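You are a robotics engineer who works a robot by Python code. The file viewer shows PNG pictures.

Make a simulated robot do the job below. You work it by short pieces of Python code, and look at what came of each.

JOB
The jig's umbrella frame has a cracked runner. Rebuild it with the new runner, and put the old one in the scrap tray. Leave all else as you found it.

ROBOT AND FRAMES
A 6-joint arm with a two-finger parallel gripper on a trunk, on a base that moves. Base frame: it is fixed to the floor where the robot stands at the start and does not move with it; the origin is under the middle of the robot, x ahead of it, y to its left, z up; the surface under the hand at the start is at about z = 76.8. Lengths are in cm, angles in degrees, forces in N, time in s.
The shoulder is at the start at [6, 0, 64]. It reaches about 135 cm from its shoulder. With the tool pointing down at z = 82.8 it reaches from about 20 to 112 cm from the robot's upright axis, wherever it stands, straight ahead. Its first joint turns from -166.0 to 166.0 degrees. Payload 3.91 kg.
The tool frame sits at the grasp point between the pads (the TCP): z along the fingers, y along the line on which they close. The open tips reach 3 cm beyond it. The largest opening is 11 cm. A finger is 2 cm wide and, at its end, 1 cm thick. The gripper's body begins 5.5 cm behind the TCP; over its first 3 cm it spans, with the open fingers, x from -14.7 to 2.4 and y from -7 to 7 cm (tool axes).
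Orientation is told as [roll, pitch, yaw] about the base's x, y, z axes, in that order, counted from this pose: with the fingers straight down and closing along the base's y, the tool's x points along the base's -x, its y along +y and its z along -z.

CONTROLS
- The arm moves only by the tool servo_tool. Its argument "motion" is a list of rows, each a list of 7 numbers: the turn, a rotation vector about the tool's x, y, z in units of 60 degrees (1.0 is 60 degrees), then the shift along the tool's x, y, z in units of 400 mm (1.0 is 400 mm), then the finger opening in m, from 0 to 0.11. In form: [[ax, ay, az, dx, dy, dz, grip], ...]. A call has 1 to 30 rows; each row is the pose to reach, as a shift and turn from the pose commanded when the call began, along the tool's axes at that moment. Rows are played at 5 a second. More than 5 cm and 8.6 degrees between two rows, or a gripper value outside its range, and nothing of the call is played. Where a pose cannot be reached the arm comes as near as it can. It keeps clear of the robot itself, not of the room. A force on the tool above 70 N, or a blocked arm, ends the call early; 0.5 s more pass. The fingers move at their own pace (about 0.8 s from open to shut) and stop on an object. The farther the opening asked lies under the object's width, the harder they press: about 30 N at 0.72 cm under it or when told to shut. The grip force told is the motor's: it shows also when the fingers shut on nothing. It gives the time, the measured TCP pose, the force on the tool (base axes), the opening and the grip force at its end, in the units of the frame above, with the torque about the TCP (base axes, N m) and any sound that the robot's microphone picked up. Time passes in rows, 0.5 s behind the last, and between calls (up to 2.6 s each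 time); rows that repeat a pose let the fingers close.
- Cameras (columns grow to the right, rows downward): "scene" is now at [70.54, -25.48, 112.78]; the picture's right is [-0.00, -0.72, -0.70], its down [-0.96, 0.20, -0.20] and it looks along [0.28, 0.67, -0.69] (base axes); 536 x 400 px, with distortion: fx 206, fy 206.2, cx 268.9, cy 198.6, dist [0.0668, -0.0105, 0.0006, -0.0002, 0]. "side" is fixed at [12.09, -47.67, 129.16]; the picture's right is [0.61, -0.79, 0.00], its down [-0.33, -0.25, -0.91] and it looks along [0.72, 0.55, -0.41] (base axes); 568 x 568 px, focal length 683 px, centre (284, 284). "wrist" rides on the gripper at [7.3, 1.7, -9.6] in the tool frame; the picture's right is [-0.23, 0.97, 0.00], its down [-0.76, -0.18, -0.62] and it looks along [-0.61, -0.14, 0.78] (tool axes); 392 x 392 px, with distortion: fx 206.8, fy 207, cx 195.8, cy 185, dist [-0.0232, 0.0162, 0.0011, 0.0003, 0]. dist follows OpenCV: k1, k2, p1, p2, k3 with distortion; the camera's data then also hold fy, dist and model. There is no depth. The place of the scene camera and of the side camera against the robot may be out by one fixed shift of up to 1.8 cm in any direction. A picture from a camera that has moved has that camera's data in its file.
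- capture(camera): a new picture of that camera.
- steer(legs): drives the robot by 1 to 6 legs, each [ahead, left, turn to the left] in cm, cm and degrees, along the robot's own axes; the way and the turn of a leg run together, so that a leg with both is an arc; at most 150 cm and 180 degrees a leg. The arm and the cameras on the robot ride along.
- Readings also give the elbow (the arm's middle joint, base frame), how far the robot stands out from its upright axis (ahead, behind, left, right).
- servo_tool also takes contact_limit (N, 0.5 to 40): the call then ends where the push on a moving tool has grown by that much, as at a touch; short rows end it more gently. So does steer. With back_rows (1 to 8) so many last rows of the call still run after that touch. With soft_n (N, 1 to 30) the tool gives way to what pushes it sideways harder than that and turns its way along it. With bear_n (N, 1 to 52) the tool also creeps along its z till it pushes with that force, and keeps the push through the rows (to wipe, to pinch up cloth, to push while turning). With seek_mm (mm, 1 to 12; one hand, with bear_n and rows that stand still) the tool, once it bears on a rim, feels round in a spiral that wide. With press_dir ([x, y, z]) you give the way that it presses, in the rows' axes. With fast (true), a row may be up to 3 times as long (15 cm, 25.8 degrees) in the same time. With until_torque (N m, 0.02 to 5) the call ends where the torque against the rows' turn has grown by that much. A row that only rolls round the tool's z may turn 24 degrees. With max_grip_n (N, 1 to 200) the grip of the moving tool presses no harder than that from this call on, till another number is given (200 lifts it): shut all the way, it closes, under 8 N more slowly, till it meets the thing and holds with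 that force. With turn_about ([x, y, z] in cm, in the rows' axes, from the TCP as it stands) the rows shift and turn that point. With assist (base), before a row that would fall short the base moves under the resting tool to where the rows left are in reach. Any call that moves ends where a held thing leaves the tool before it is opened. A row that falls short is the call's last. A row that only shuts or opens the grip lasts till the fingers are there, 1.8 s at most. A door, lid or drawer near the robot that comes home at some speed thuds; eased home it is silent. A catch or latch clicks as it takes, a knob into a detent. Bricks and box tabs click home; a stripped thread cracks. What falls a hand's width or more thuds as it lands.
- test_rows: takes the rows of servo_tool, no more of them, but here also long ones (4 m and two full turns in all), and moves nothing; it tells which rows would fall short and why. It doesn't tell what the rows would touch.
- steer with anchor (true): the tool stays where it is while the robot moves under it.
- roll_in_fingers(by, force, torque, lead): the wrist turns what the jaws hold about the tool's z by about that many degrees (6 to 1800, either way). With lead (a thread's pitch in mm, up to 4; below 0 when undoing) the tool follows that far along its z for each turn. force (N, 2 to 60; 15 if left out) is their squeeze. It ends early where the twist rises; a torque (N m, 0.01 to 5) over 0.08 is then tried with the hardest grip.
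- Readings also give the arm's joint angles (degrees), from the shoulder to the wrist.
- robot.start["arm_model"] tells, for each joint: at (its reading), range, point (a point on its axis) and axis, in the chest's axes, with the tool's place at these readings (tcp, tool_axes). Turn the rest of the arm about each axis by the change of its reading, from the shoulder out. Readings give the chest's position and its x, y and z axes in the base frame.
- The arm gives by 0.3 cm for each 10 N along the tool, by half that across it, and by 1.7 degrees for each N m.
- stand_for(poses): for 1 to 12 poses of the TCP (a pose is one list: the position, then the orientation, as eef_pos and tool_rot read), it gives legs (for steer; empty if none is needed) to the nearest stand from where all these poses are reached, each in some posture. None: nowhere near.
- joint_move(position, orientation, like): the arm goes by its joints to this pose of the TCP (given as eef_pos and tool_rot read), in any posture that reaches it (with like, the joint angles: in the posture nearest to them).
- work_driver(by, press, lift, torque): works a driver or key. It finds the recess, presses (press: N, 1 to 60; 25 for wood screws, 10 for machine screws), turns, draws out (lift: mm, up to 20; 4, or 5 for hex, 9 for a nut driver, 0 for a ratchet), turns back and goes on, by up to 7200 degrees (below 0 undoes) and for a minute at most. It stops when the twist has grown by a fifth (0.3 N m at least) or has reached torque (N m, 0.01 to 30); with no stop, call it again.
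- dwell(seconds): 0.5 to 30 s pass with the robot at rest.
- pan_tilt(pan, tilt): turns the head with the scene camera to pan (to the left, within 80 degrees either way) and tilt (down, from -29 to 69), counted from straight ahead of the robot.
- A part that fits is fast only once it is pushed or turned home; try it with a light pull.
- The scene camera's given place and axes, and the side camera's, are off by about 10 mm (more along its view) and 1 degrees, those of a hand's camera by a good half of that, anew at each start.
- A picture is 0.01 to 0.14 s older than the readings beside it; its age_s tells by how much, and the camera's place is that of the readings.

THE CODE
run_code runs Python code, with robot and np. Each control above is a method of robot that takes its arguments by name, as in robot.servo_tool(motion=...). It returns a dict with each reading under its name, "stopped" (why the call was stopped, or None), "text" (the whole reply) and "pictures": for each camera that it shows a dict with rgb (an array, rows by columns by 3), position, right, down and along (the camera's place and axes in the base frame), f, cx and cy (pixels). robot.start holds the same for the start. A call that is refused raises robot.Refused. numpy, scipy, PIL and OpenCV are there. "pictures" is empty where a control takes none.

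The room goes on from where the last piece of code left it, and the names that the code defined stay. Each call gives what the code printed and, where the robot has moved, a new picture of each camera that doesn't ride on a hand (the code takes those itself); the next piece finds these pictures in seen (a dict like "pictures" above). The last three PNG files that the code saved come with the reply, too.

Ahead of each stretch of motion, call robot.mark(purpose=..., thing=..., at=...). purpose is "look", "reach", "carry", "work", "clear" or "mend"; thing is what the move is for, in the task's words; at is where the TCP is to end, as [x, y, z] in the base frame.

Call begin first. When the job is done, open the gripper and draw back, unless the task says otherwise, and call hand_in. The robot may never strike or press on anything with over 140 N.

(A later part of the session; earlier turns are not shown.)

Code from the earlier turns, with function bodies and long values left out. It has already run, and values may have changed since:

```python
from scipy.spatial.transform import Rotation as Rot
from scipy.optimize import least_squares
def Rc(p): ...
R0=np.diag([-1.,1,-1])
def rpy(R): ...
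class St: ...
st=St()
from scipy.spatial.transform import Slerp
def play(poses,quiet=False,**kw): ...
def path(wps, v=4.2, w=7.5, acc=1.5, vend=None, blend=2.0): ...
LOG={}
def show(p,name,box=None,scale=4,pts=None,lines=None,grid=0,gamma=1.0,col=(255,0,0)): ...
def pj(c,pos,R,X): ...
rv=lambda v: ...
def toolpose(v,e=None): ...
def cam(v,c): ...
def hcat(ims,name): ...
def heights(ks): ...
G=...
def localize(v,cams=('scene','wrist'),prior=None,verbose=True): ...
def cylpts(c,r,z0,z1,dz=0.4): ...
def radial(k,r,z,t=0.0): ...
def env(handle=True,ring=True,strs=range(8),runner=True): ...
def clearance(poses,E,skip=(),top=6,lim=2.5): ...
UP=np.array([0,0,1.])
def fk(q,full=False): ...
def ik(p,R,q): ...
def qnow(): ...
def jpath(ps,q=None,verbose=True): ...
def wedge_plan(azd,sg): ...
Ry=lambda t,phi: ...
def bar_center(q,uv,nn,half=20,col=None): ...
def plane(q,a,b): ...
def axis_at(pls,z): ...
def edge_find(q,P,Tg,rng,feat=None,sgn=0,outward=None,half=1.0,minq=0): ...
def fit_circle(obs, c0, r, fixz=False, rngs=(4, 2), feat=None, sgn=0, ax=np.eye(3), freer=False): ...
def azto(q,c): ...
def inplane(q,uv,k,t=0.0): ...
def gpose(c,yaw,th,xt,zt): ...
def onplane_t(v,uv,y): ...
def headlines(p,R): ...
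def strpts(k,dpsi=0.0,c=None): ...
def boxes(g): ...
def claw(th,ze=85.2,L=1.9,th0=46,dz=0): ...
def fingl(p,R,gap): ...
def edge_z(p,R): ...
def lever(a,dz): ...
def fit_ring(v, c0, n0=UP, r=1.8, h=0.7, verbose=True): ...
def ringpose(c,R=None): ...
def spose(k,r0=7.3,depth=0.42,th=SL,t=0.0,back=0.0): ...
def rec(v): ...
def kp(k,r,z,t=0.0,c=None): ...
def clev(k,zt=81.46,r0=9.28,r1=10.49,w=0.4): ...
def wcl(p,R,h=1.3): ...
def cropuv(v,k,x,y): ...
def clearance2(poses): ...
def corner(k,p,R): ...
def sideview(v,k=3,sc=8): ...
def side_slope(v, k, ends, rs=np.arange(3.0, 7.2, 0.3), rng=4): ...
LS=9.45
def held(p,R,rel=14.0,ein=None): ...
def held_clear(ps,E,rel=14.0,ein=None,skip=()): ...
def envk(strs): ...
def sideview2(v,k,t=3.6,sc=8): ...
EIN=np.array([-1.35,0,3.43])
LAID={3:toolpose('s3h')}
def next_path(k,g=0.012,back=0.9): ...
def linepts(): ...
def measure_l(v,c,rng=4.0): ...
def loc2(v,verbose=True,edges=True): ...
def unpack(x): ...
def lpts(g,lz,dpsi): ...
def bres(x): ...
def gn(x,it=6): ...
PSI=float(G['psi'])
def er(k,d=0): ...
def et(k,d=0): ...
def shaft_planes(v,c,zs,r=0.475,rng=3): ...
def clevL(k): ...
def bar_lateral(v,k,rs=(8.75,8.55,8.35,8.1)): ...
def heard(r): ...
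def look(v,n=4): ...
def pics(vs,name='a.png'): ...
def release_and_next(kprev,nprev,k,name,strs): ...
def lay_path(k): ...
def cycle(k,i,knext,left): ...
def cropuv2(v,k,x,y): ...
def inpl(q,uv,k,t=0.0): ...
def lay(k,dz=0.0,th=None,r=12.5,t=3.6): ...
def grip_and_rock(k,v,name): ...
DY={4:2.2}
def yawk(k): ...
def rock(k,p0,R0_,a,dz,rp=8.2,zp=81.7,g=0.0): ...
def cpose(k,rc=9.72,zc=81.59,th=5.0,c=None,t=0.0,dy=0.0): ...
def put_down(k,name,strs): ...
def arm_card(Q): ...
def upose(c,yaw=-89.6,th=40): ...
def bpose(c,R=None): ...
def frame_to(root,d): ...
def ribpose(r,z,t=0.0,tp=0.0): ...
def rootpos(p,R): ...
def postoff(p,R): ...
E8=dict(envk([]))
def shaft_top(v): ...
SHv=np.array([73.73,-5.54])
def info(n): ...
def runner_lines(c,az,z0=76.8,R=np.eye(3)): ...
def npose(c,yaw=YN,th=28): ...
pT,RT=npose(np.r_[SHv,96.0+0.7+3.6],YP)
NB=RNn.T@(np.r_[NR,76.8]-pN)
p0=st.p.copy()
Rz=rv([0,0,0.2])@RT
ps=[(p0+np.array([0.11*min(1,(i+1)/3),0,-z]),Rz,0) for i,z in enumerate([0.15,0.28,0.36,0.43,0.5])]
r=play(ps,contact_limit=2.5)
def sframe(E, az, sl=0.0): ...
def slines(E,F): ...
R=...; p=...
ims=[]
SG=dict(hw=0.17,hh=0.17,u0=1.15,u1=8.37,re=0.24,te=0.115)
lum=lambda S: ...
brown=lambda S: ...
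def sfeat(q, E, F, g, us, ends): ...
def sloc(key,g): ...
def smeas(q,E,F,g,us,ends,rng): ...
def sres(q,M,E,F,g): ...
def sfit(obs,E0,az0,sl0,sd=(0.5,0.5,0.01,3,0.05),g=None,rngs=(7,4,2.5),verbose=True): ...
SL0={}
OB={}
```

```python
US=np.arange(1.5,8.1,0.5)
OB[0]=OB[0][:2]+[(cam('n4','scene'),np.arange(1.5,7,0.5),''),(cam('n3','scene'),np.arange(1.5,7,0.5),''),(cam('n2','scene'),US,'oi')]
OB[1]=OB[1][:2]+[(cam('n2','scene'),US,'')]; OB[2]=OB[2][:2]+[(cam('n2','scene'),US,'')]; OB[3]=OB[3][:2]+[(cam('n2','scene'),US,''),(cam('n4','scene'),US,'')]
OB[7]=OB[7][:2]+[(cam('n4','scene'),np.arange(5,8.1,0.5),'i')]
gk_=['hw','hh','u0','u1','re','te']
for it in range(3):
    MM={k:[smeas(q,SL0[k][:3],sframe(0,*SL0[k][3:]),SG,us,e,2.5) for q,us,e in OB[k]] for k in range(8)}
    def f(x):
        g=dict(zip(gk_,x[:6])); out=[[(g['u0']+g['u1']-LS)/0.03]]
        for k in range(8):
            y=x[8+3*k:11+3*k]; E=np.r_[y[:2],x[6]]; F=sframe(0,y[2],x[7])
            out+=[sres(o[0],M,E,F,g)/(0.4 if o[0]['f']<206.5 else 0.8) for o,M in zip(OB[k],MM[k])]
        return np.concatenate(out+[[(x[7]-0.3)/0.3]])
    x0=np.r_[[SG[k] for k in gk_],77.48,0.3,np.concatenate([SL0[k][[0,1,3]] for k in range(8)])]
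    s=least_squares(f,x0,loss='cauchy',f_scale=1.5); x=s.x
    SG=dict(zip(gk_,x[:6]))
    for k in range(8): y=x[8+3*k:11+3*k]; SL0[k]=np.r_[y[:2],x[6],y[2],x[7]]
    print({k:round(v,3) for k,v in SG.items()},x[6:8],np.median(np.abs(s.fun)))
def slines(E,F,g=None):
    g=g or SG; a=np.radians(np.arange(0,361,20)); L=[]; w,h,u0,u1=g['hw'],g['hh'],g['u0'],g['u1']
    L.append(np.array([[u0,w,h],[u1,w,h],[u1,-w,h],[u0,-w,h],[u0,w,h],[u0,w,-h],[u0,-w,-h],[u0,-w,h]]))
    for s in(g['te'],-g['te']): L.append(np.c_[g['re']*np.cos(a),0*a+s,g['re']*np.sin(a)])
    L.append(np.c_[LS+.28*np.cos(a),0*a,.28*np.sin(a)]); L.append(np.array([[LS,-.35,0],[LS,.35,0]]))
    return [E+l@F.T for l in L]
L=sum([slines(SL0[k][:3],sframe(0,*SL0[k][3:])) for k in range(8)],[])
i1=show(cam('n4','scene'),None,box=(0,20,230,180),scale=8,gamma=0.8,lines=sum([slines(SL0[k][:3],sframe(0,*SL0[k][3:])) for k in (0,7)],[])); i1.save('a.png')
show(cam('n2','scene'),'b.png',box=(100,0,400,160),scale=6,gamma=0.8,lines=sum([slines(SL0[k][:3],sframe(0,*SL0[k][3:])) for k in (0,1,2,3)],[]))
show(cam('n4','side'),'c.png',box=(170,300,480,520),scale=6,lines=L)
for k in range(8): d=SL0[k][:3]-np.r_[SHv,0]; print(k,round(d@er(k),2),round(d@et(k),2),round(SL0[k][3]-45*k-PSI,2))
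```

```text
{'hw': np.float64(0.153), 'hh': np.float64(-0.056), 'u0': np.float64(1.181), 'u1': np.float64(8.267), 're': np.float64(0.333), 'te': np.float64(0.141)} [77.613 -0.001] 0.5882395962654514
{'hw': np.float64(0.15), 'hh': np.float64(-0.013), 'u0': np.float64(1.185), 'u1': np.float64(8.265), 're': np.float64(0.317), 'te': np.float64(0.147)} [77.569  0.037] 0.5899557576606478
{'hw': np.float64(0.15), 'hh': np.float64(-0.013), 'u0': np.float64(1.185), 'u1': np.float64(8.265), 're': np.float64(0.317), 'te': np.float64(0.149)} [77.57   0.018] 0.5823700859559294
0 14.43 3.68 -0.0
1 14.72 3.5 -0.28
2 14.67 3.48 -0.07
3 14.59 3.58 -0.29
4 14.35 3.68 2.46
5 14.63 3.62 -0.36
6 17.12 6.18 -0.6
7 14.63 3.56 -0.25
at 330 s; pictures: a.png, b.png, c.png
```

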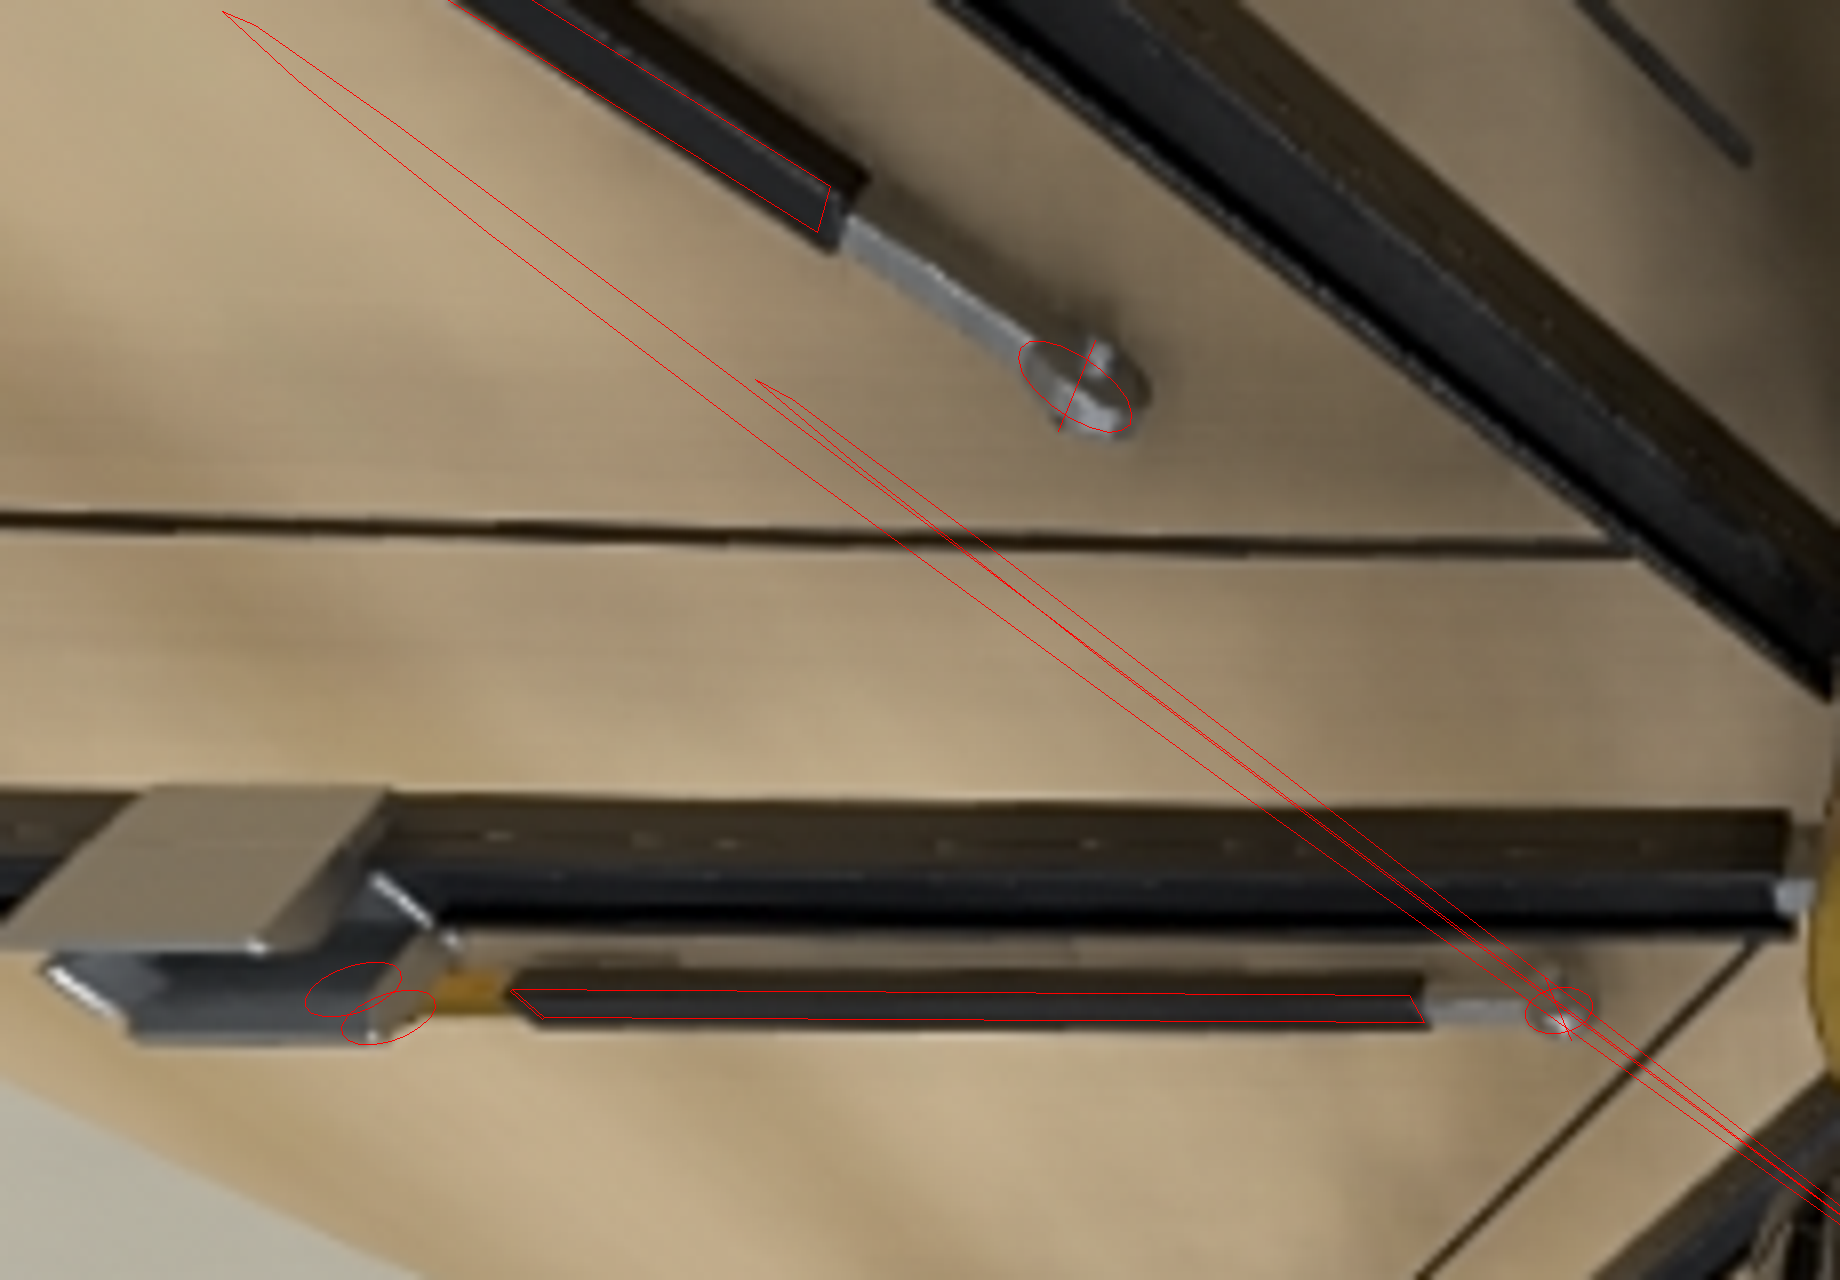

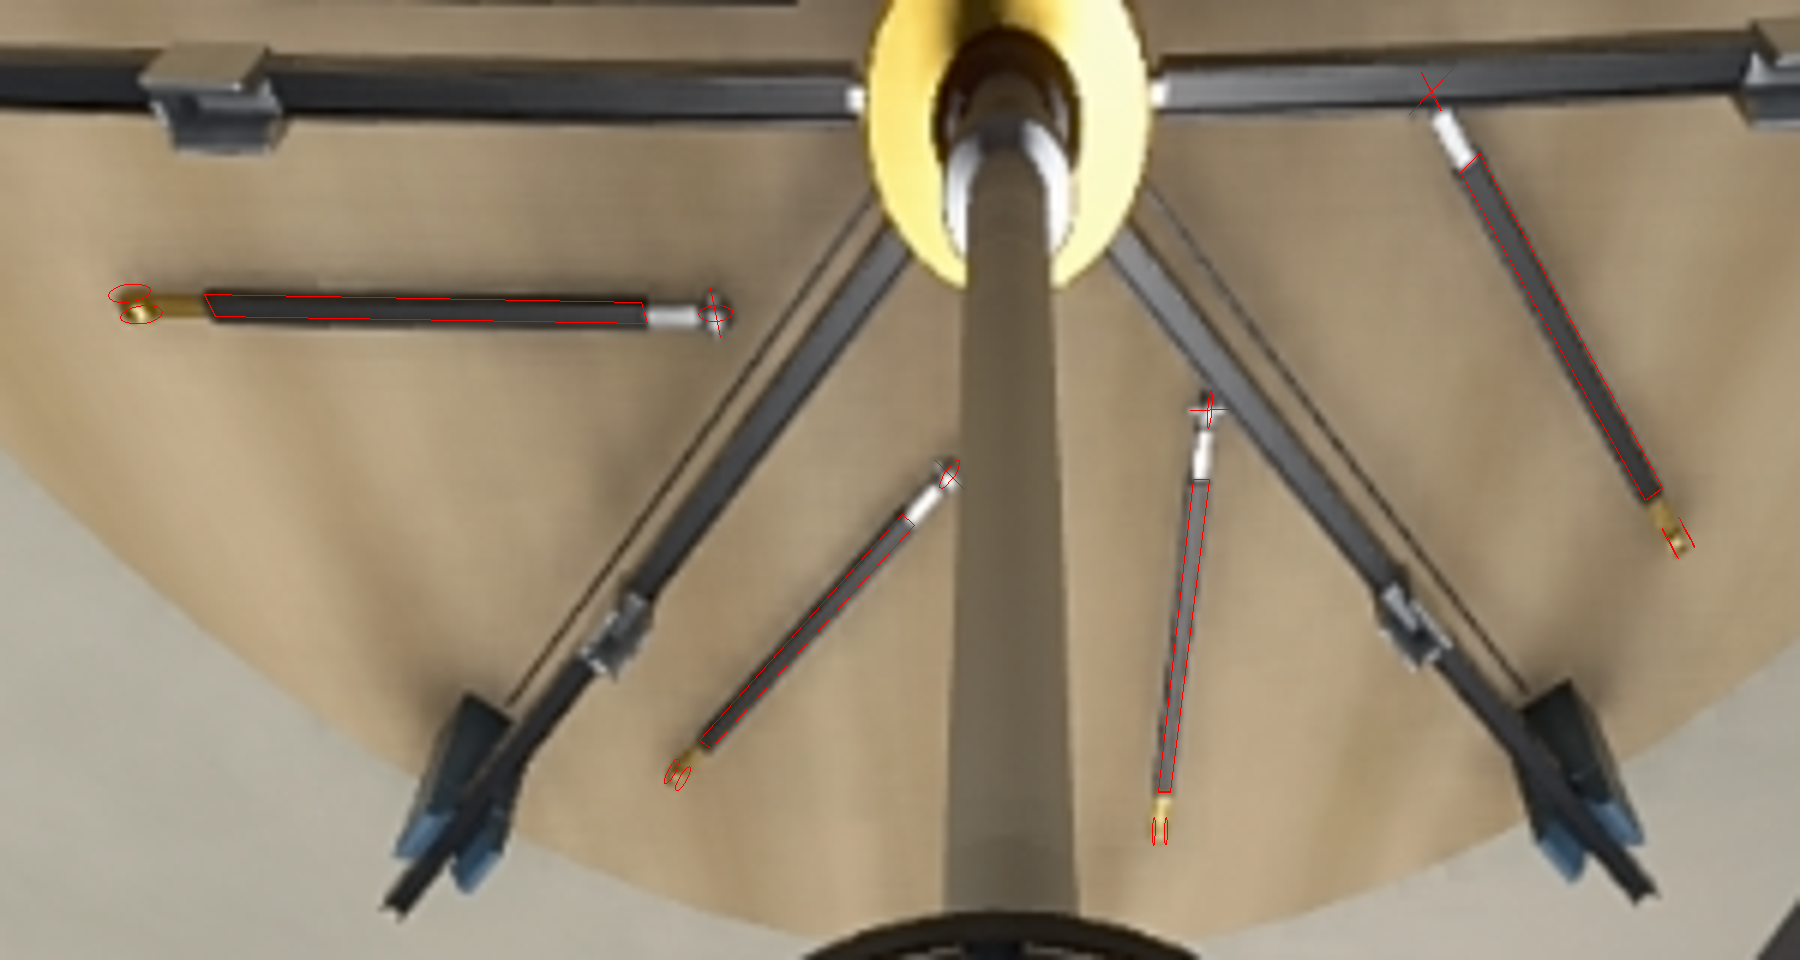

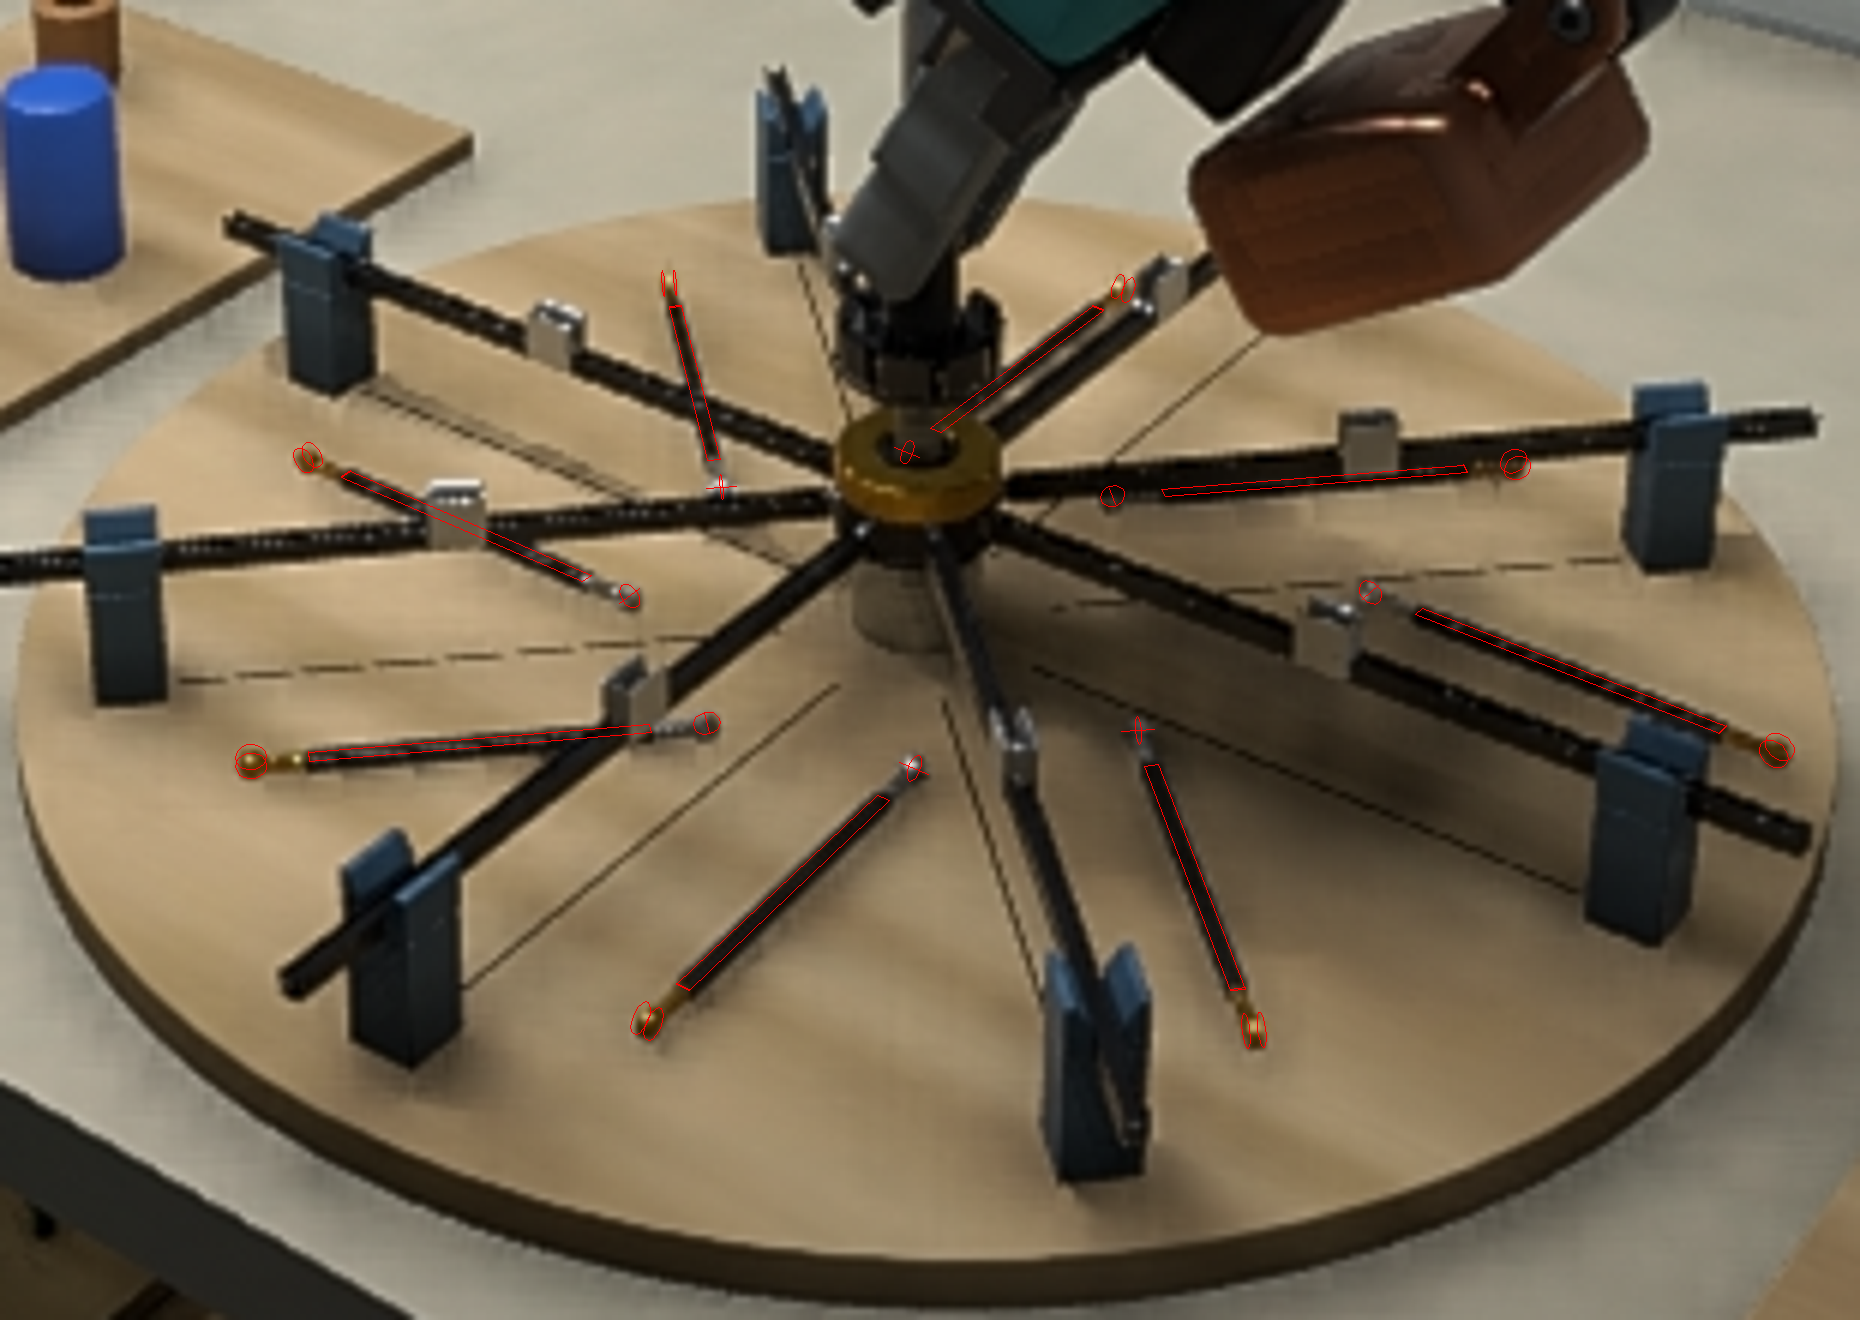

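```python
def sfeat(q,E,F,g,us,ends):
    c=F.T@(q['position']-E); out=[]
    cor=np.array([[1,1],[1,-1],[-1,1],[-1,-1]])*[g['hw'],g['hh']]
    d=-c[1:]/np.linalg.norm(c[1:]); n=np.array([-d[1],d[0]]); an=((cor-c[1:])@n)/((cor-c[1:])@d)
    for j,s in((an.argmax(),1),(an.argmin(),-1)):
        for u in us: out.append((('side',u,np.sign(cor[j])),[1,0,0],np.r_[0,s*n],'l',1))
    if 'o' in ends:
        for v in(-.04,0,.04): out.append((('o',v),[0,1,0],[-1,0,0],'l',1))
    if 'i' in ends:
        for v in(-.04,0,.04): out.append((('i',v),[0,1,0],[1,0,0],'l',1))
    if 'e' in ends:
        d=-c[[0,2]]/np.linalg.norm(c[[0,2]]); n=np.array([d[1],-d[0]]); n=n*np.sign(-n[0]-n[1])
        for v in(-.04,0,.04): out.append((('e',v,n),[0,1,0],[n[0],0,n[1]],'b',-1))
        for s in(1,-1):
            for u in(0,0.5,0.8): out.append((('es',u,s),[1,0,0],[0,s,0],'b',-1))
    return out
lum=lambda S:np.sqrt(np.clip(S.mean(2),0,None))
SG=dict(hw=0.16,hh=0.17,u0=1.15,u1=8.30,re=0.25,te=0.14)
for k in range(8): SL0[k][2]=77.48
for it in range(3):
    MM={k:[smeas(q,SL0[k][:3],sframe(0,*SL0[k][3:]),SG,us,e,2.5) for q,us,e in OB[k]] for k in range(8)}
    def f(x):
        g=dict(zip(gk_,x[:6])); out=[[(g['u0']+g['u1']-LS)/0.03]]
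        for k in range(8):
            y=x[8+3*k:11+3*k]; E=np.r_[y[:2],x[6]]; F=sframe(0,y[2],x[7])
            out+=[sres(o[0],M,E,F,g)/(0.4 if o[0]['f']<206.5 else 0.8) for o,M in zip(OB[k],MM[k])]
        return np.concatenate(out+[[(x[7]-0.3)/0.3]])
    x0=np.r_[[SG[k] for k in gk_],77.48,0.3,np.concatenate([SL0[k][[0,1,3]] for k in range(8)])]
    s=least_squares(f,x0,loss='cauchy',f_scale=1.5); x=s.x
    SG=dict(zip(gk_,x[:6]))
    for k in range(8): y=x[8+3*k:11+3*k]; SL0[k]=np.r_[y[:2],x[6],y[2],x[7]]
    print({k:round(float(v),3) for k,v in SG.items()},x[6:8],np.median(np.abs(s.fun)))
for k in range(8): d=SL0[k][:3]-np.r_[SHv,0]; print(k,round(d@er(k),2),round(d@et(k),2),round(SL0[k][3]-45*k-PSI,2))
i1=show(cam('n4','scene'),None,box=(0,20,230,180),scale=6,gamma=0.8,lines=slines(SL0[0][:3],sframe(0,*SL0[0][3:]))+slines(SL0[7][:3],sframe(0,*SL0[7][3:]))[-2:])
i2=show(cam('s5i','scene'),None,box=(235,170,295,330),scale=6,gamma=0.6,lines=slines(SL0[5][:3],sframe(0,*SL0[5][3:])))
hcat([i1,i2],'a.png'); print(G)
```

```text
{'hw': 0.187, 'hh': 0.16, 'u0': 1.131, 'u1': 8.32, 're': 0.27, 'te': 0.151} [77.478 -0.045] 0.44061365213591863
{'hw': 0.187, 'hh': 0.159, 'u0': 1.13, 'u1': 8.32, 're': 0.272, 'te': 0.149} [77.476 -0.029] 0.46544729000464014
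{'hw': 0.187, 'hh': 0.159, 'u0': 1.13, 'u1': 8.32, 're': 0.272, 'te': 0.15} [77.476 -0.028] 0.4641633972700019
0 14.45 3.69 0.02
1 14.75 3.5 -0.28
2 14.7 3.47 -0.1
3 14.61 3.58 -0.31
4 14.36 3.67 2.49
5 14.65 3.63 -0.29
6 17.15 6.18 -0.6
7 14.65 3.56 -0.22
{'cx': np.float64(73.72119386806415), 'cy': np.float64(-5.537341227989484), 'psi': np.float64(0.36215917641275813), 'Rd': np.float64(19.469755799425428), 'zd': np.float64(77.14890225763857), 'zt': np.float64(76.09210309340669), 'zb': np.float64(76.7637645216697), 'bx0': np.float64(-19.45799492797018), 'bx1': np.float64(12.449922327497761), 'by0': np.float64(23.016611950480524), 'by1': np.float64(37.953973865668885), 'rx0': np.float64(-19.430767144330606), 'rx1': np.float64(15.965967836390524), 'ry0': np.float64(-51.08679836843648), 'ry1': np.float64(-22.984355919805047), 'ex': -21.5}
at 330 s; pictures: a.png
```

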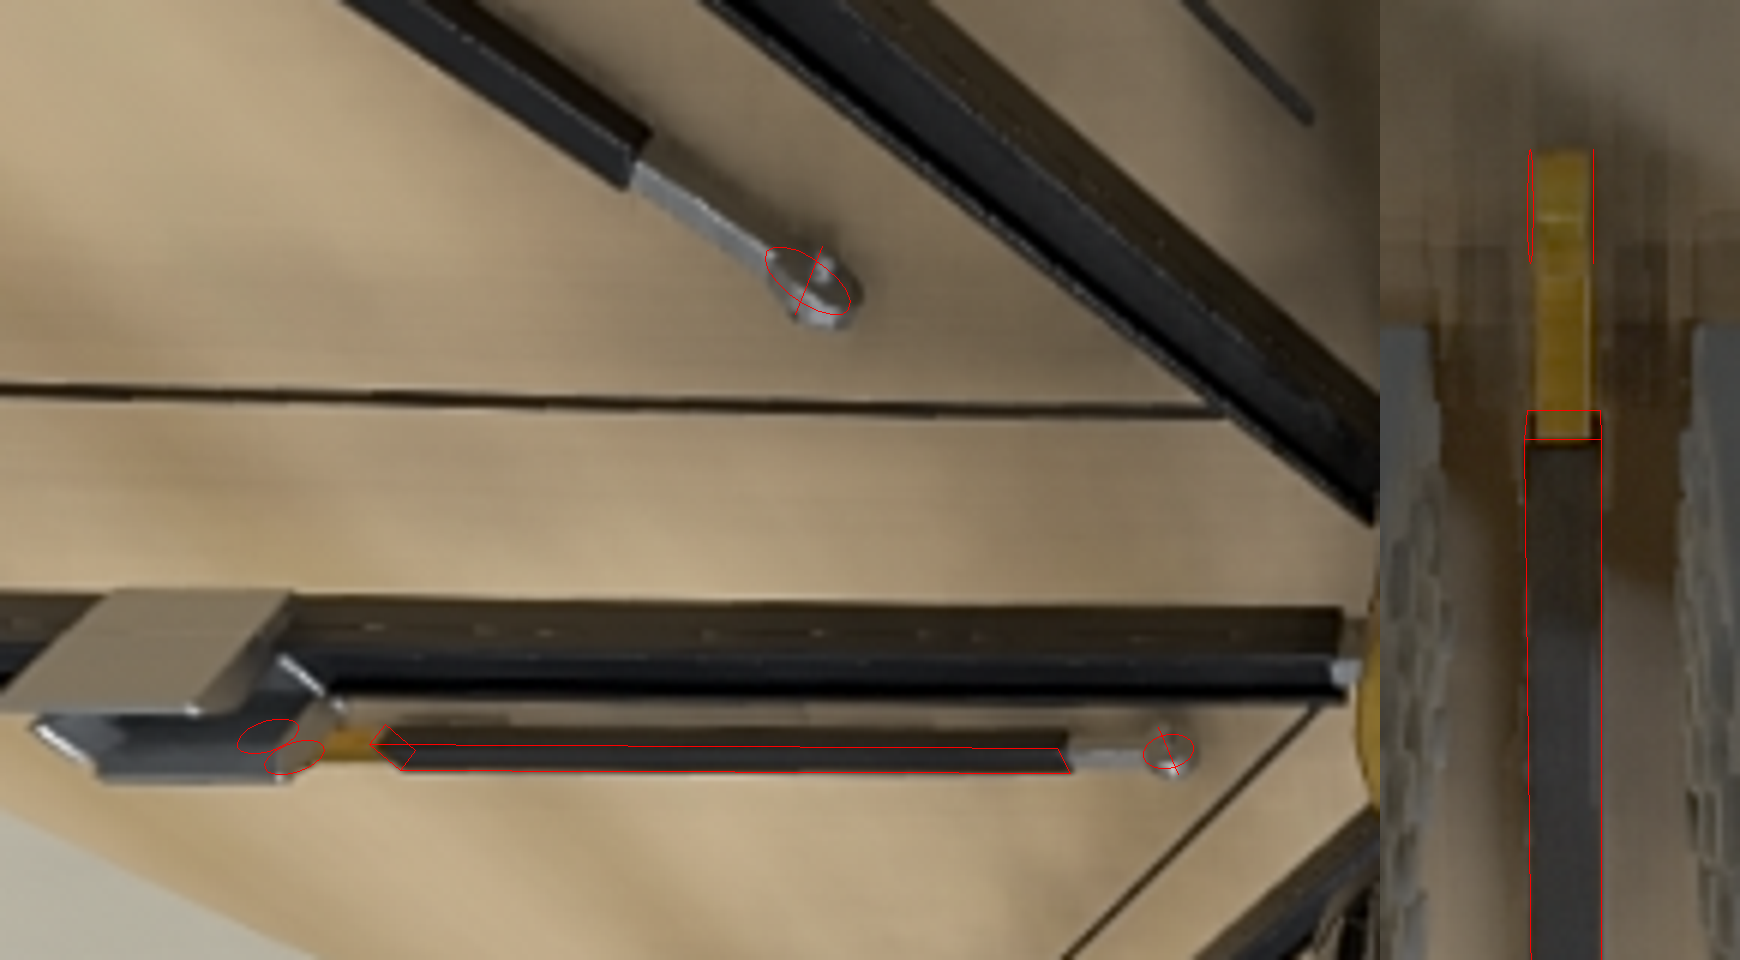

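```python
SG=dict(hw=0.187,hh=0.16,u0=1.13,u1=8.35,re=0.27,te=0.15); LS=9.5
print([v for v in LOG if v[0]=='s' and v[1].isdigit()])
SEAT={}
for k in range(8):
    for sfx in 'ab':
        v='s%d%s'%(k,sfx)
        if v not in LOG: continue
        p,R=loc2(v,verbose=False)
        obs=[(cam(v,'scene'),np.arange(1.5,8,0.5),'o'),(cam(v,'wrist'),np.arange(3,8.2,0.5),'i')]
        x,Ms=sfit(obs,kp(k,9.98,81.0),45*k+PSI,20.6,sd=(.3,.3,.15,2,1.0),rngs=(5,3,2),verbose=False)
        F=sframe(0,*x[3:]); I=x[:3]+F[:,0]*LS-np.r_[SHv,0]; d=x[:3]-np.r_[SHv,0]
        print(v,'gap',LOG[v]['gap'],'outer',np.round([d@er(k),d@et(k),d[2]],2),'inner',np.round([I@er(k),I@et(k),I[2]],2),'sl',round(x[4],2),[len(M) for M in Ms]); SEAT[v]=x
ims=[]
for v in('s1a','s0a','s5a'):
    x=SEAT[v]; ims.append(show(cam(v,'scene'),None,box=(225,140,315,400),scale=4,gamma=0.6,lines=slines(x[:3],sframe(0,*x[3:]))))
for v in('s1a','s0a'):
    x=SEAT[v]; ims.append(show(cam(v,'wrist'),None,box=(130,0,240,210),scale=4.9,lines=slines(x[:3],sframe(0,*x[3:]))))
hcat(ims,'a.png')
```

```text
['s160', 's160b', 's455', 's3a', 's3a2', 's3b', 's3c', 's3d', 's3e', 's3f', 's3g', 's3h', 's3i', 's2a', 's2b', 's2c', 's2h', 's2i', 's1a', 's1b', 's1c', 's1h', 's1i', 's0a', 's0b', 's0c', 's0h', 's0i', 's7a', 's7b', 's7c', 's7h', 's7i', 's6a', 's6b', 's6c', 's6h', 's6b2', 's6b3', 's6c2', 's6f', 's6i', 's5a', 's5b', 's5c', 's5h', 's5i', 's4a', 's4b', 's4c', 's4h', 's4i']
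s0a gap 1.16 outer [10.05  0.03 80.85] inner [ 1.17 -0.03 84.2 ] sl 20.7 [12, 23]
s0b gap 0.29 outer [10.    0.08 81.02] inner [ 1.16  0.04 84.49] sl 21.45 [19, 24]
s1a gap 1.23 outer [10.04  0.04 81.  ] inner [ 1.19  0.   84.44] sl 21.26 [14, 20]
s1b gap 0.29 outer [10.07 -0.01 81.05] inner [ 1.17 -0.07 84.36] sl 20.4 [15, 18]
s2a gap 1.19 outer [10.05 -0.02 81.05] inner [ 1.15 -0.14 84.37] sl 20.47 [21, 19]
s2b gap 0.31 outer [ 9.96 -0.04 81.01] inner [ 1.08 -0.   84.38] sl 20.78 [17, 18]
s3a gap 1.66 outer [ 9.97 -0.02 81.02] inner [ 1.06 -0.11 84.33] sl 20.4 [17, 24]
s3b gap 0.3 outer [ 9.95 -0.06 81.01] inner [ 1.06 -0.08 84.35] sl 20.57 [16, 21]
s4a gap 1.18 outer [10.03  0.01 81.04] inner [ 1.13 -0.   84.37] sl 20.5 [22, 25]
s4b gap 0.27 outer [10.04  0.02 81.05] inner [ 1.14 -0.27 84.36] sl 20.41 [15, 23]
s5a gap 1.19 outer [ 9.85 -0.01 80.78] inner [ 1.23  0.05 84.79] sl 24.96 [21, 23]
s5b gap 0.28 outer [10.07  0.07 81.07] inner [ 1.13 -0.04 84.3 ] sl 19.87 [15, 22]
s6a gap 1.18 outer [10.07  0.07 81.03] inner [ 1.22 -0.03 84.47] sl 21.23 [13, 20]
s6b gap 0.25 outer [10.08  0.06 81.05] inner [ 1.19 -0.02 84.41] sl 20.7 [14, 21]
s7a gap 1.2 outer [10.09 -0.07 81.08] inner [ 1.21  0.3  84.44] sl 20.67 [16, 23]
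s7b gap 0.26 outer [10.09  0.06 81.07] inner [ 1.18 -0.23 84.35] sl 20.22 [10, 22]
at 330 s; pictures: none, as the robot has not moved
```

```python
UG=2.25
def yw(k,az): return az-360*round((az-yawk(k))/360)
def pickpose(k,x=None,z=80.30):
    x=SL0[k] if x is None else x; F=sframe(0,x[3],0); p=x[:3]+F[:,0]*UG; p[2]=z
    return p,rv([0,0,yw(k,x[3])])@R0
def seatpose(k,Ein,Fin,t=0.0,ti=0.0,r=10.03,z=81.04,sl=20.5):
    Et=kp(k,r,z,t); Ft=sframe(0,45*k+PSI+np.degrees((t-ti)/8.9),sl); R=Ft@Fin.T
    return Et-R@Ein,R
EIN0=np.array([-UG,0,2.83]); FIN0=np.array([[1,0,0],[0,1,0],[0,0,-1.]])
def envf(fitted,laid=()):
    E=envk(fitted); E.pop('wring',None); E.pop('board',None)
    for n in list(E):
        if n not in('shaft','posts','clevis','ribs','brass') and not(n[0]=='s' and n[1:].isdigit()): E.pop(n)
    E['runner']=np.vstack([cylpts(SHv,1.75,83.55,84.8),cylpts(SHv,0.8,84.8,87.6)]); E['hpeg']=E8['hpeg']; E['card']=E8['card']
    return E
k=6; pP,RP=pickpose(k); print(pP,rpy(RP))
p0=st.p.copy(); R0_=st.R.copy(); Rs=Slerp([0,1],Rot.from_matrix([R0_,RP]))
wps=[(p0+er(6)*3.0+UP*0.2,R0_,0.026),(p0*0.35+pP*0.65+UP*4.0,Rs(0.75).as_matrix(),0.016),(pP+UP*4.5,RP,0.016),(pP+UP*1.5,RP,0.016)]
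st.g=0.026
ps=path(wps,v=3.0,acc=0.9,vend=0.6,blend=2.0); print(len(ps))
clearance(path(wps,v=0.5,blend=2.0)+[(pP,RP,0.016)],envf([]),top=8); Q=jpath(ps)
for k in range(8):
    pP_,RP_=pickpose(k); pS,RS=seatpose(k,EIN0,FIN0)
    clearance([(pP_,RP_,0.016),(pS,RS,0.012)],envf([j for j in range(8) if j!=k]),top=4)
print(seatpose(6,EIN0,FIN0)[0],rpy(seatpose(6,EIN0,FIN0)[1]))
st.g=0.0
```

```text
[ 80.029 -20.403  80.3  ] [  0.      0.    -90.238]
11
clear: [((0.45, 0), ('f+', 'runner')), ((0.54, 0), ('f-', 'runner')), ((0.75, 0), ('f+', 'shaft')), ((0.84, 0), ('F+', 'shaft')), ((0.9, 1), ('f-', 'shaft')), ((0.97, 0), ('F-', 'shaft')), ((1.46, 0), ('body', 'shaft')), ((1.58, 0), ('F+', 'runner'))]
q end [15. 20. 92.  0. 68. 75.] margin [148.  95.  49. 136.  35.  97.] maxstep [1. 1. 2. 7. 2. 2.] min|q5| 68.0
clear: [((0.58, 1), ('f+', 'clevis')), ((0.58, 1), ('f-', 'clevis')), ((0.75, 1), ('f+', 'ribs')), ((0.75, 1), ('f-', 'ribs'))]
clear: [((0.58, 1), ('f+', 'clevis')), ((0.58, 1), ('f-', 'clevis')), ((0.75, 1), ('f+', 'ribs')), ((0.75, 1), ('f-', 'ribs'))]
clear: [((0.58, 1), ('f+', 'clevis')), ((0.58, 1), ('f-', 'clevis')), ((0.75, 1), ('f+', 'ribs')), ((0.75, 1), ('f-', 'ribs'))]
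clear: [((0.58, 1), ('f+', 'clevis')), ((0.58, 1), ('f-', 'clevis')), ((0.75, 1), ('f+', 'ribs')), ((0.75, 1), ('f-', 'ribs'))]
clear: [((0.58, 1), ('f+', 'clevis')), ((0.58, 1), ('f-', 'clevis')), ((0.75, 1), ('f+', 'ribs')), ((0.75, 1), ('f-', 'ribs'))]
clear: [((0.58, 1), ('f+', 'clevis')), ((0.58, 1), ('f-', 'clevis')), ((0.75, 1), ('f+', 'ribs')), ((0.75, 1), ('f-', 'ribs'))]
clear: [((0.58, 1), ('f+', 'clevis')), ((0.58, 1), ('f-', 'clevis')), ((0.75, 1), ('f+', 'ribs')), ((0.75, 1), ('f-', 'ribs'))]
clear: [((0.58, 1), ('f+', 'clevis')), ((0.58, 1), ('f-', 'clevis')), ((0.75, 1), ('f+', 'ribs')), ((0.75, 1), ('f-', 'ribs'))]
[ 73.786 -14.453  84.479] [  0.     20.5   -89.638]
at 330 s; pictures: none, as the robot has not moved
```

```python
k=6
robot.mark(purpose='clear',thing='new runner',at=[float(x) for x in p0+er(6)*3.0])
r=play([(st.p,st.R,0.026)],quiet=True)
p,R=look('n5')
robot.mark(purpose='reach',thing='stretcher',at=[float(x) for x in pP])
ps=path(wps,v=3.0,acc=0.9,vend=0.6,blend=2.0)
r=play(ps)
def sview(v,x,name='a.png',extra=None):
    L=slines(x[:3],sframe(0,*x[3:]))+(extra or [])
    hcat([show(cam(v,'scene'),None,box=(215,70,325,330),scale=4,gamma=0.6,lines=L),show(cam(v,'scene'),None,box=(215,70,325,330),scale=4,gamma=0.6),show(cam(v,'wrist'),None,box=(125,0,240,208),scale=5,lines=L)],name)
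def laidfit(v,k):
    obs=[(cam(v,'scene'),np.arange(1.5,8,0.5),'oe'),(cam(v,'wrist'),np.arange(3,8.2,0.5),'i')]
    x,Ms=sfit(obs,SL0[k][:3],SL0[k][3],0,sd=(.2,.2,.02,1.5,.05),rngs=(5,3,2)); return x
p,R=look('f6a'); x=laidfit('f6a',6); print(x-SL0[6], p-st.p); sview('f6a',x)
show(cam('n5','scene'),'b.png',box=(200,120,335,260),scale=6,gamma=0.5,lines=runner_lines(SHv,PSI,83.55)[4:])
```

```text
loc n5 e [-0.03  -0.     0.011 -0.012  0.029 -0.015] sd [0.01  0.005 0.01 ] [('s', 49, 0.08), ('w', 33, 0.16), ('s', 68, 0.05), ('w', 3, 2.64)] true [73.74  -6.46  89.061] [ -0.233  28.088 -89.63 ]
t 332.8 pos [80.43, -20.29, 81.85] rot [0.1, 0.1, -89.8] F [-0.1, -1.4, -0.6] T [-0.01, -0.02, 0.01] gap 1.61 gf 0.0 stop None
   | joints allow a turn about the tool's z of: [90.0, -240.0]
loc f6a e [-0.066 -0.06   0.047 -0.03  -0.045  0.054] sd [0.021 0.008 0.012] [('s', 12, 0.25), ('w', 27, 0.21), ('s', 11, 0.07)] true [ 80.364 -20.35   81.897] [  0.145   0.07  -89.746]
sfit [ 80.027 -22.667  77.482 269.785   0.004] [(38, 0.62), (25, 0.42)]
[ 0.007 -0.014  0.006  0.023  0.032] [0.334 0.053 0.097]
at 333 s; pictures: scene, side, a.png, b.png
```

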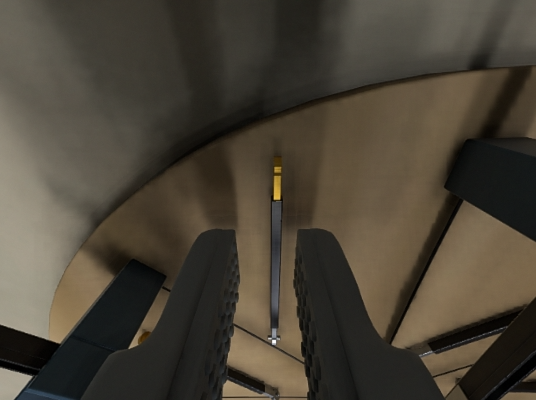

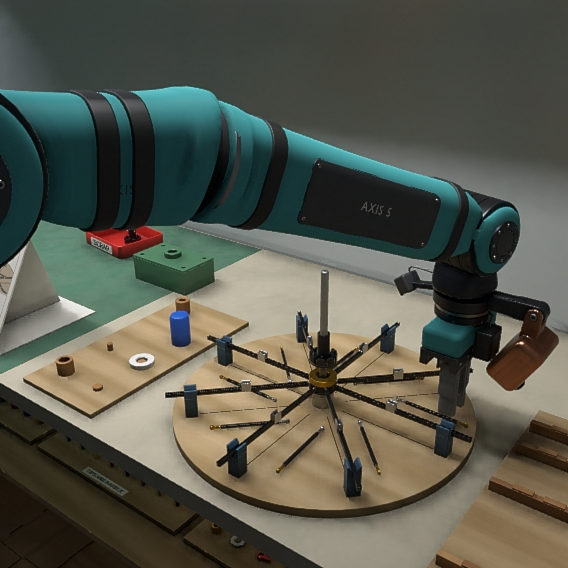

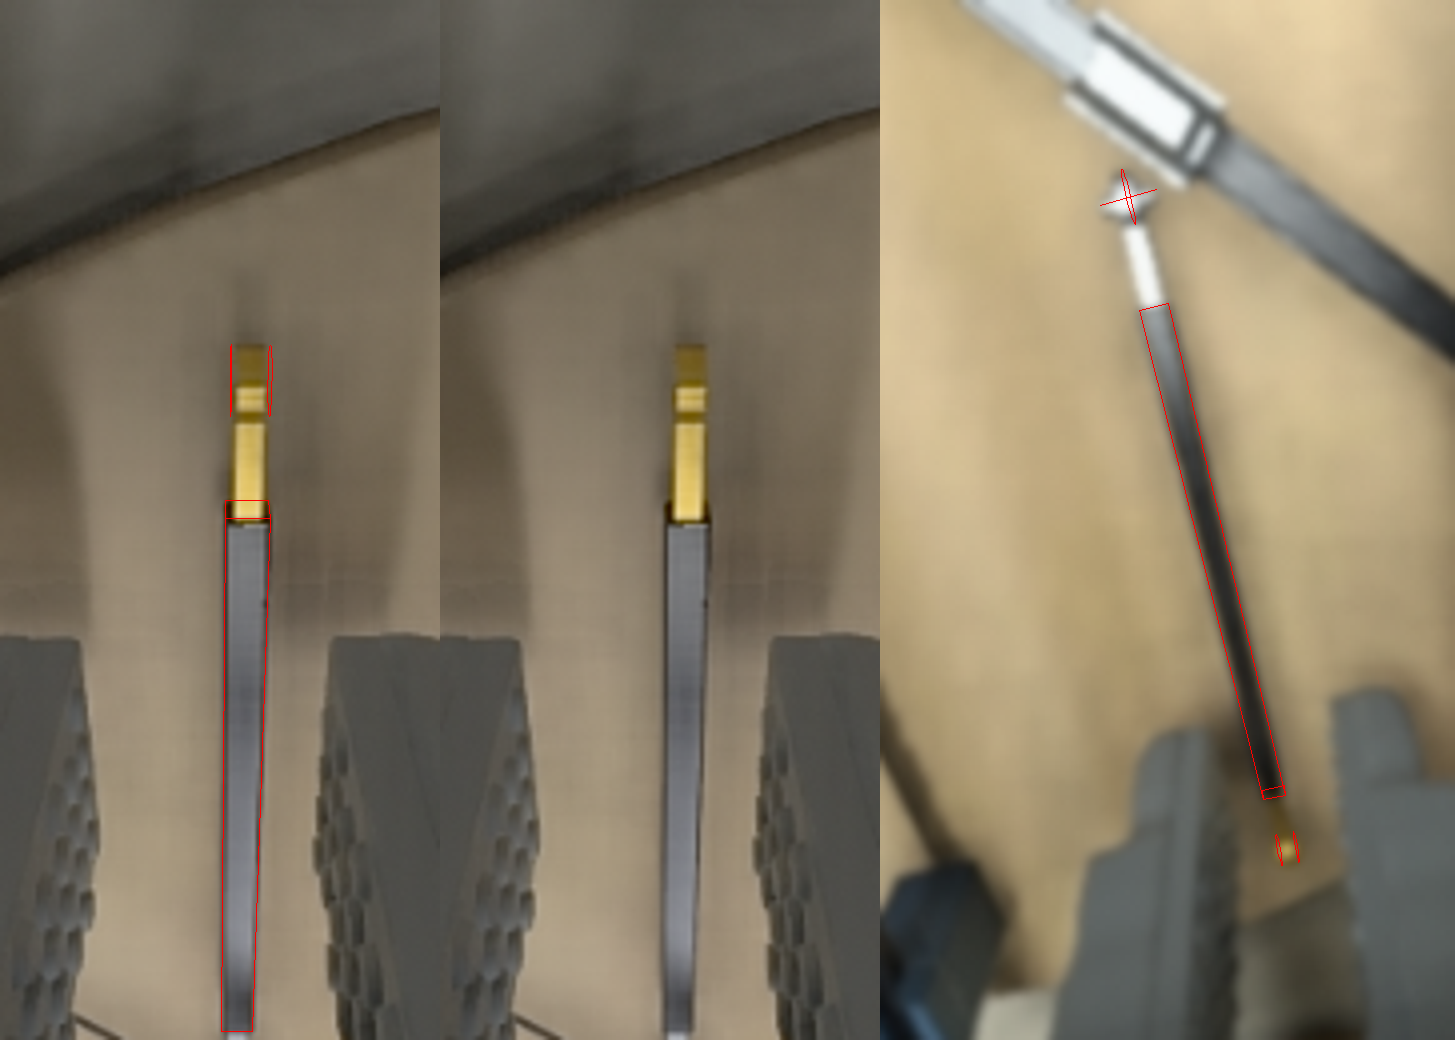

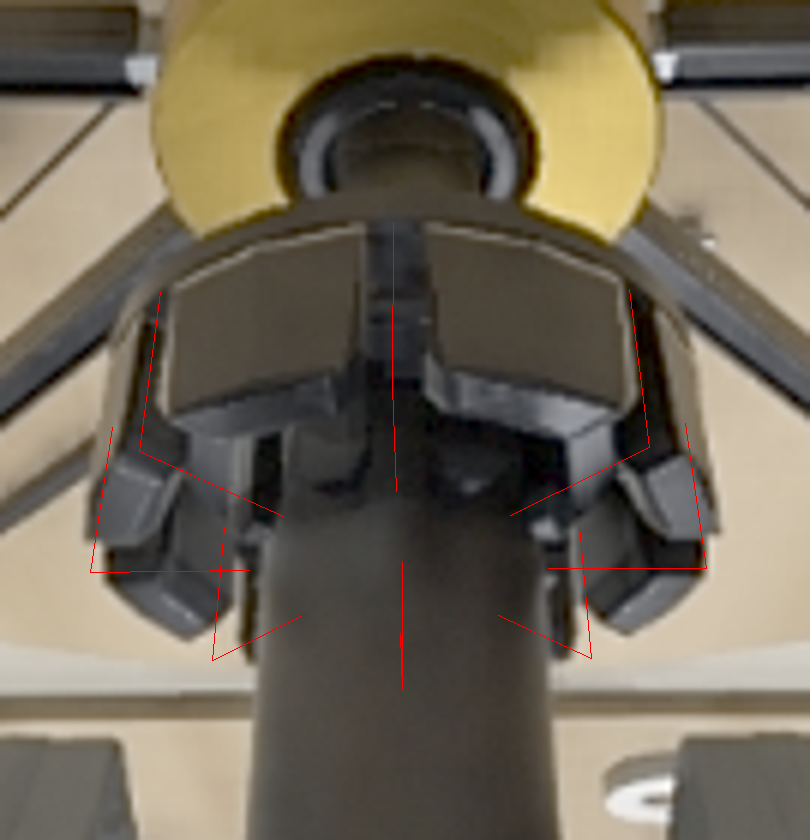

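```python
SL0[6]=x; pP,RP=pickpose(6); off=p-st.p
tg=pP-off*np.array([0.5,0.5,0.3]); 
ps=path([(tg+UP*0.6,RP,0.016),(tg,RP,0.016)],v=0.6,acc=0.4,vend=0.12,blend=0.3); print(len(ps))
r=play(ps,contact_limit=3)
p,R=look('f6b'); x=laidfit('f6b',6); print(p-pP, p-st.p); sview('f6b',x)
```

```text
6
t 334.3 pos [80.01, -20.49, 80.49] rot [0.1, 0.1, -89.8] F [-0.1, -0.1, -0.1] T [0.03, -0.01, 0.02] gap 1.61 gf 0.0 stop None
   | joints allow a turn about the tool's z of: [90.0, -240.0]
loc f6b e [ 0.102  0.057 -0.043  0.042  0.006 -0.008] sd [0.023 0.011 0.009] [('s', 14, 0.31), ('w', 23, 0.3), ('s', 7, 0.04)] true [ 80.112 -20.433  80.447] [  0.094   0.142 -89.808]
sfit [ 80.036 -22.67   77.485 269.785   0.004] [(38, 0.42), (25, 0.43)]
[ 0.076 -0.016  0.147] [0.243 0.01  0.176]
at 334 s; pictures: scene, side, a.png
```

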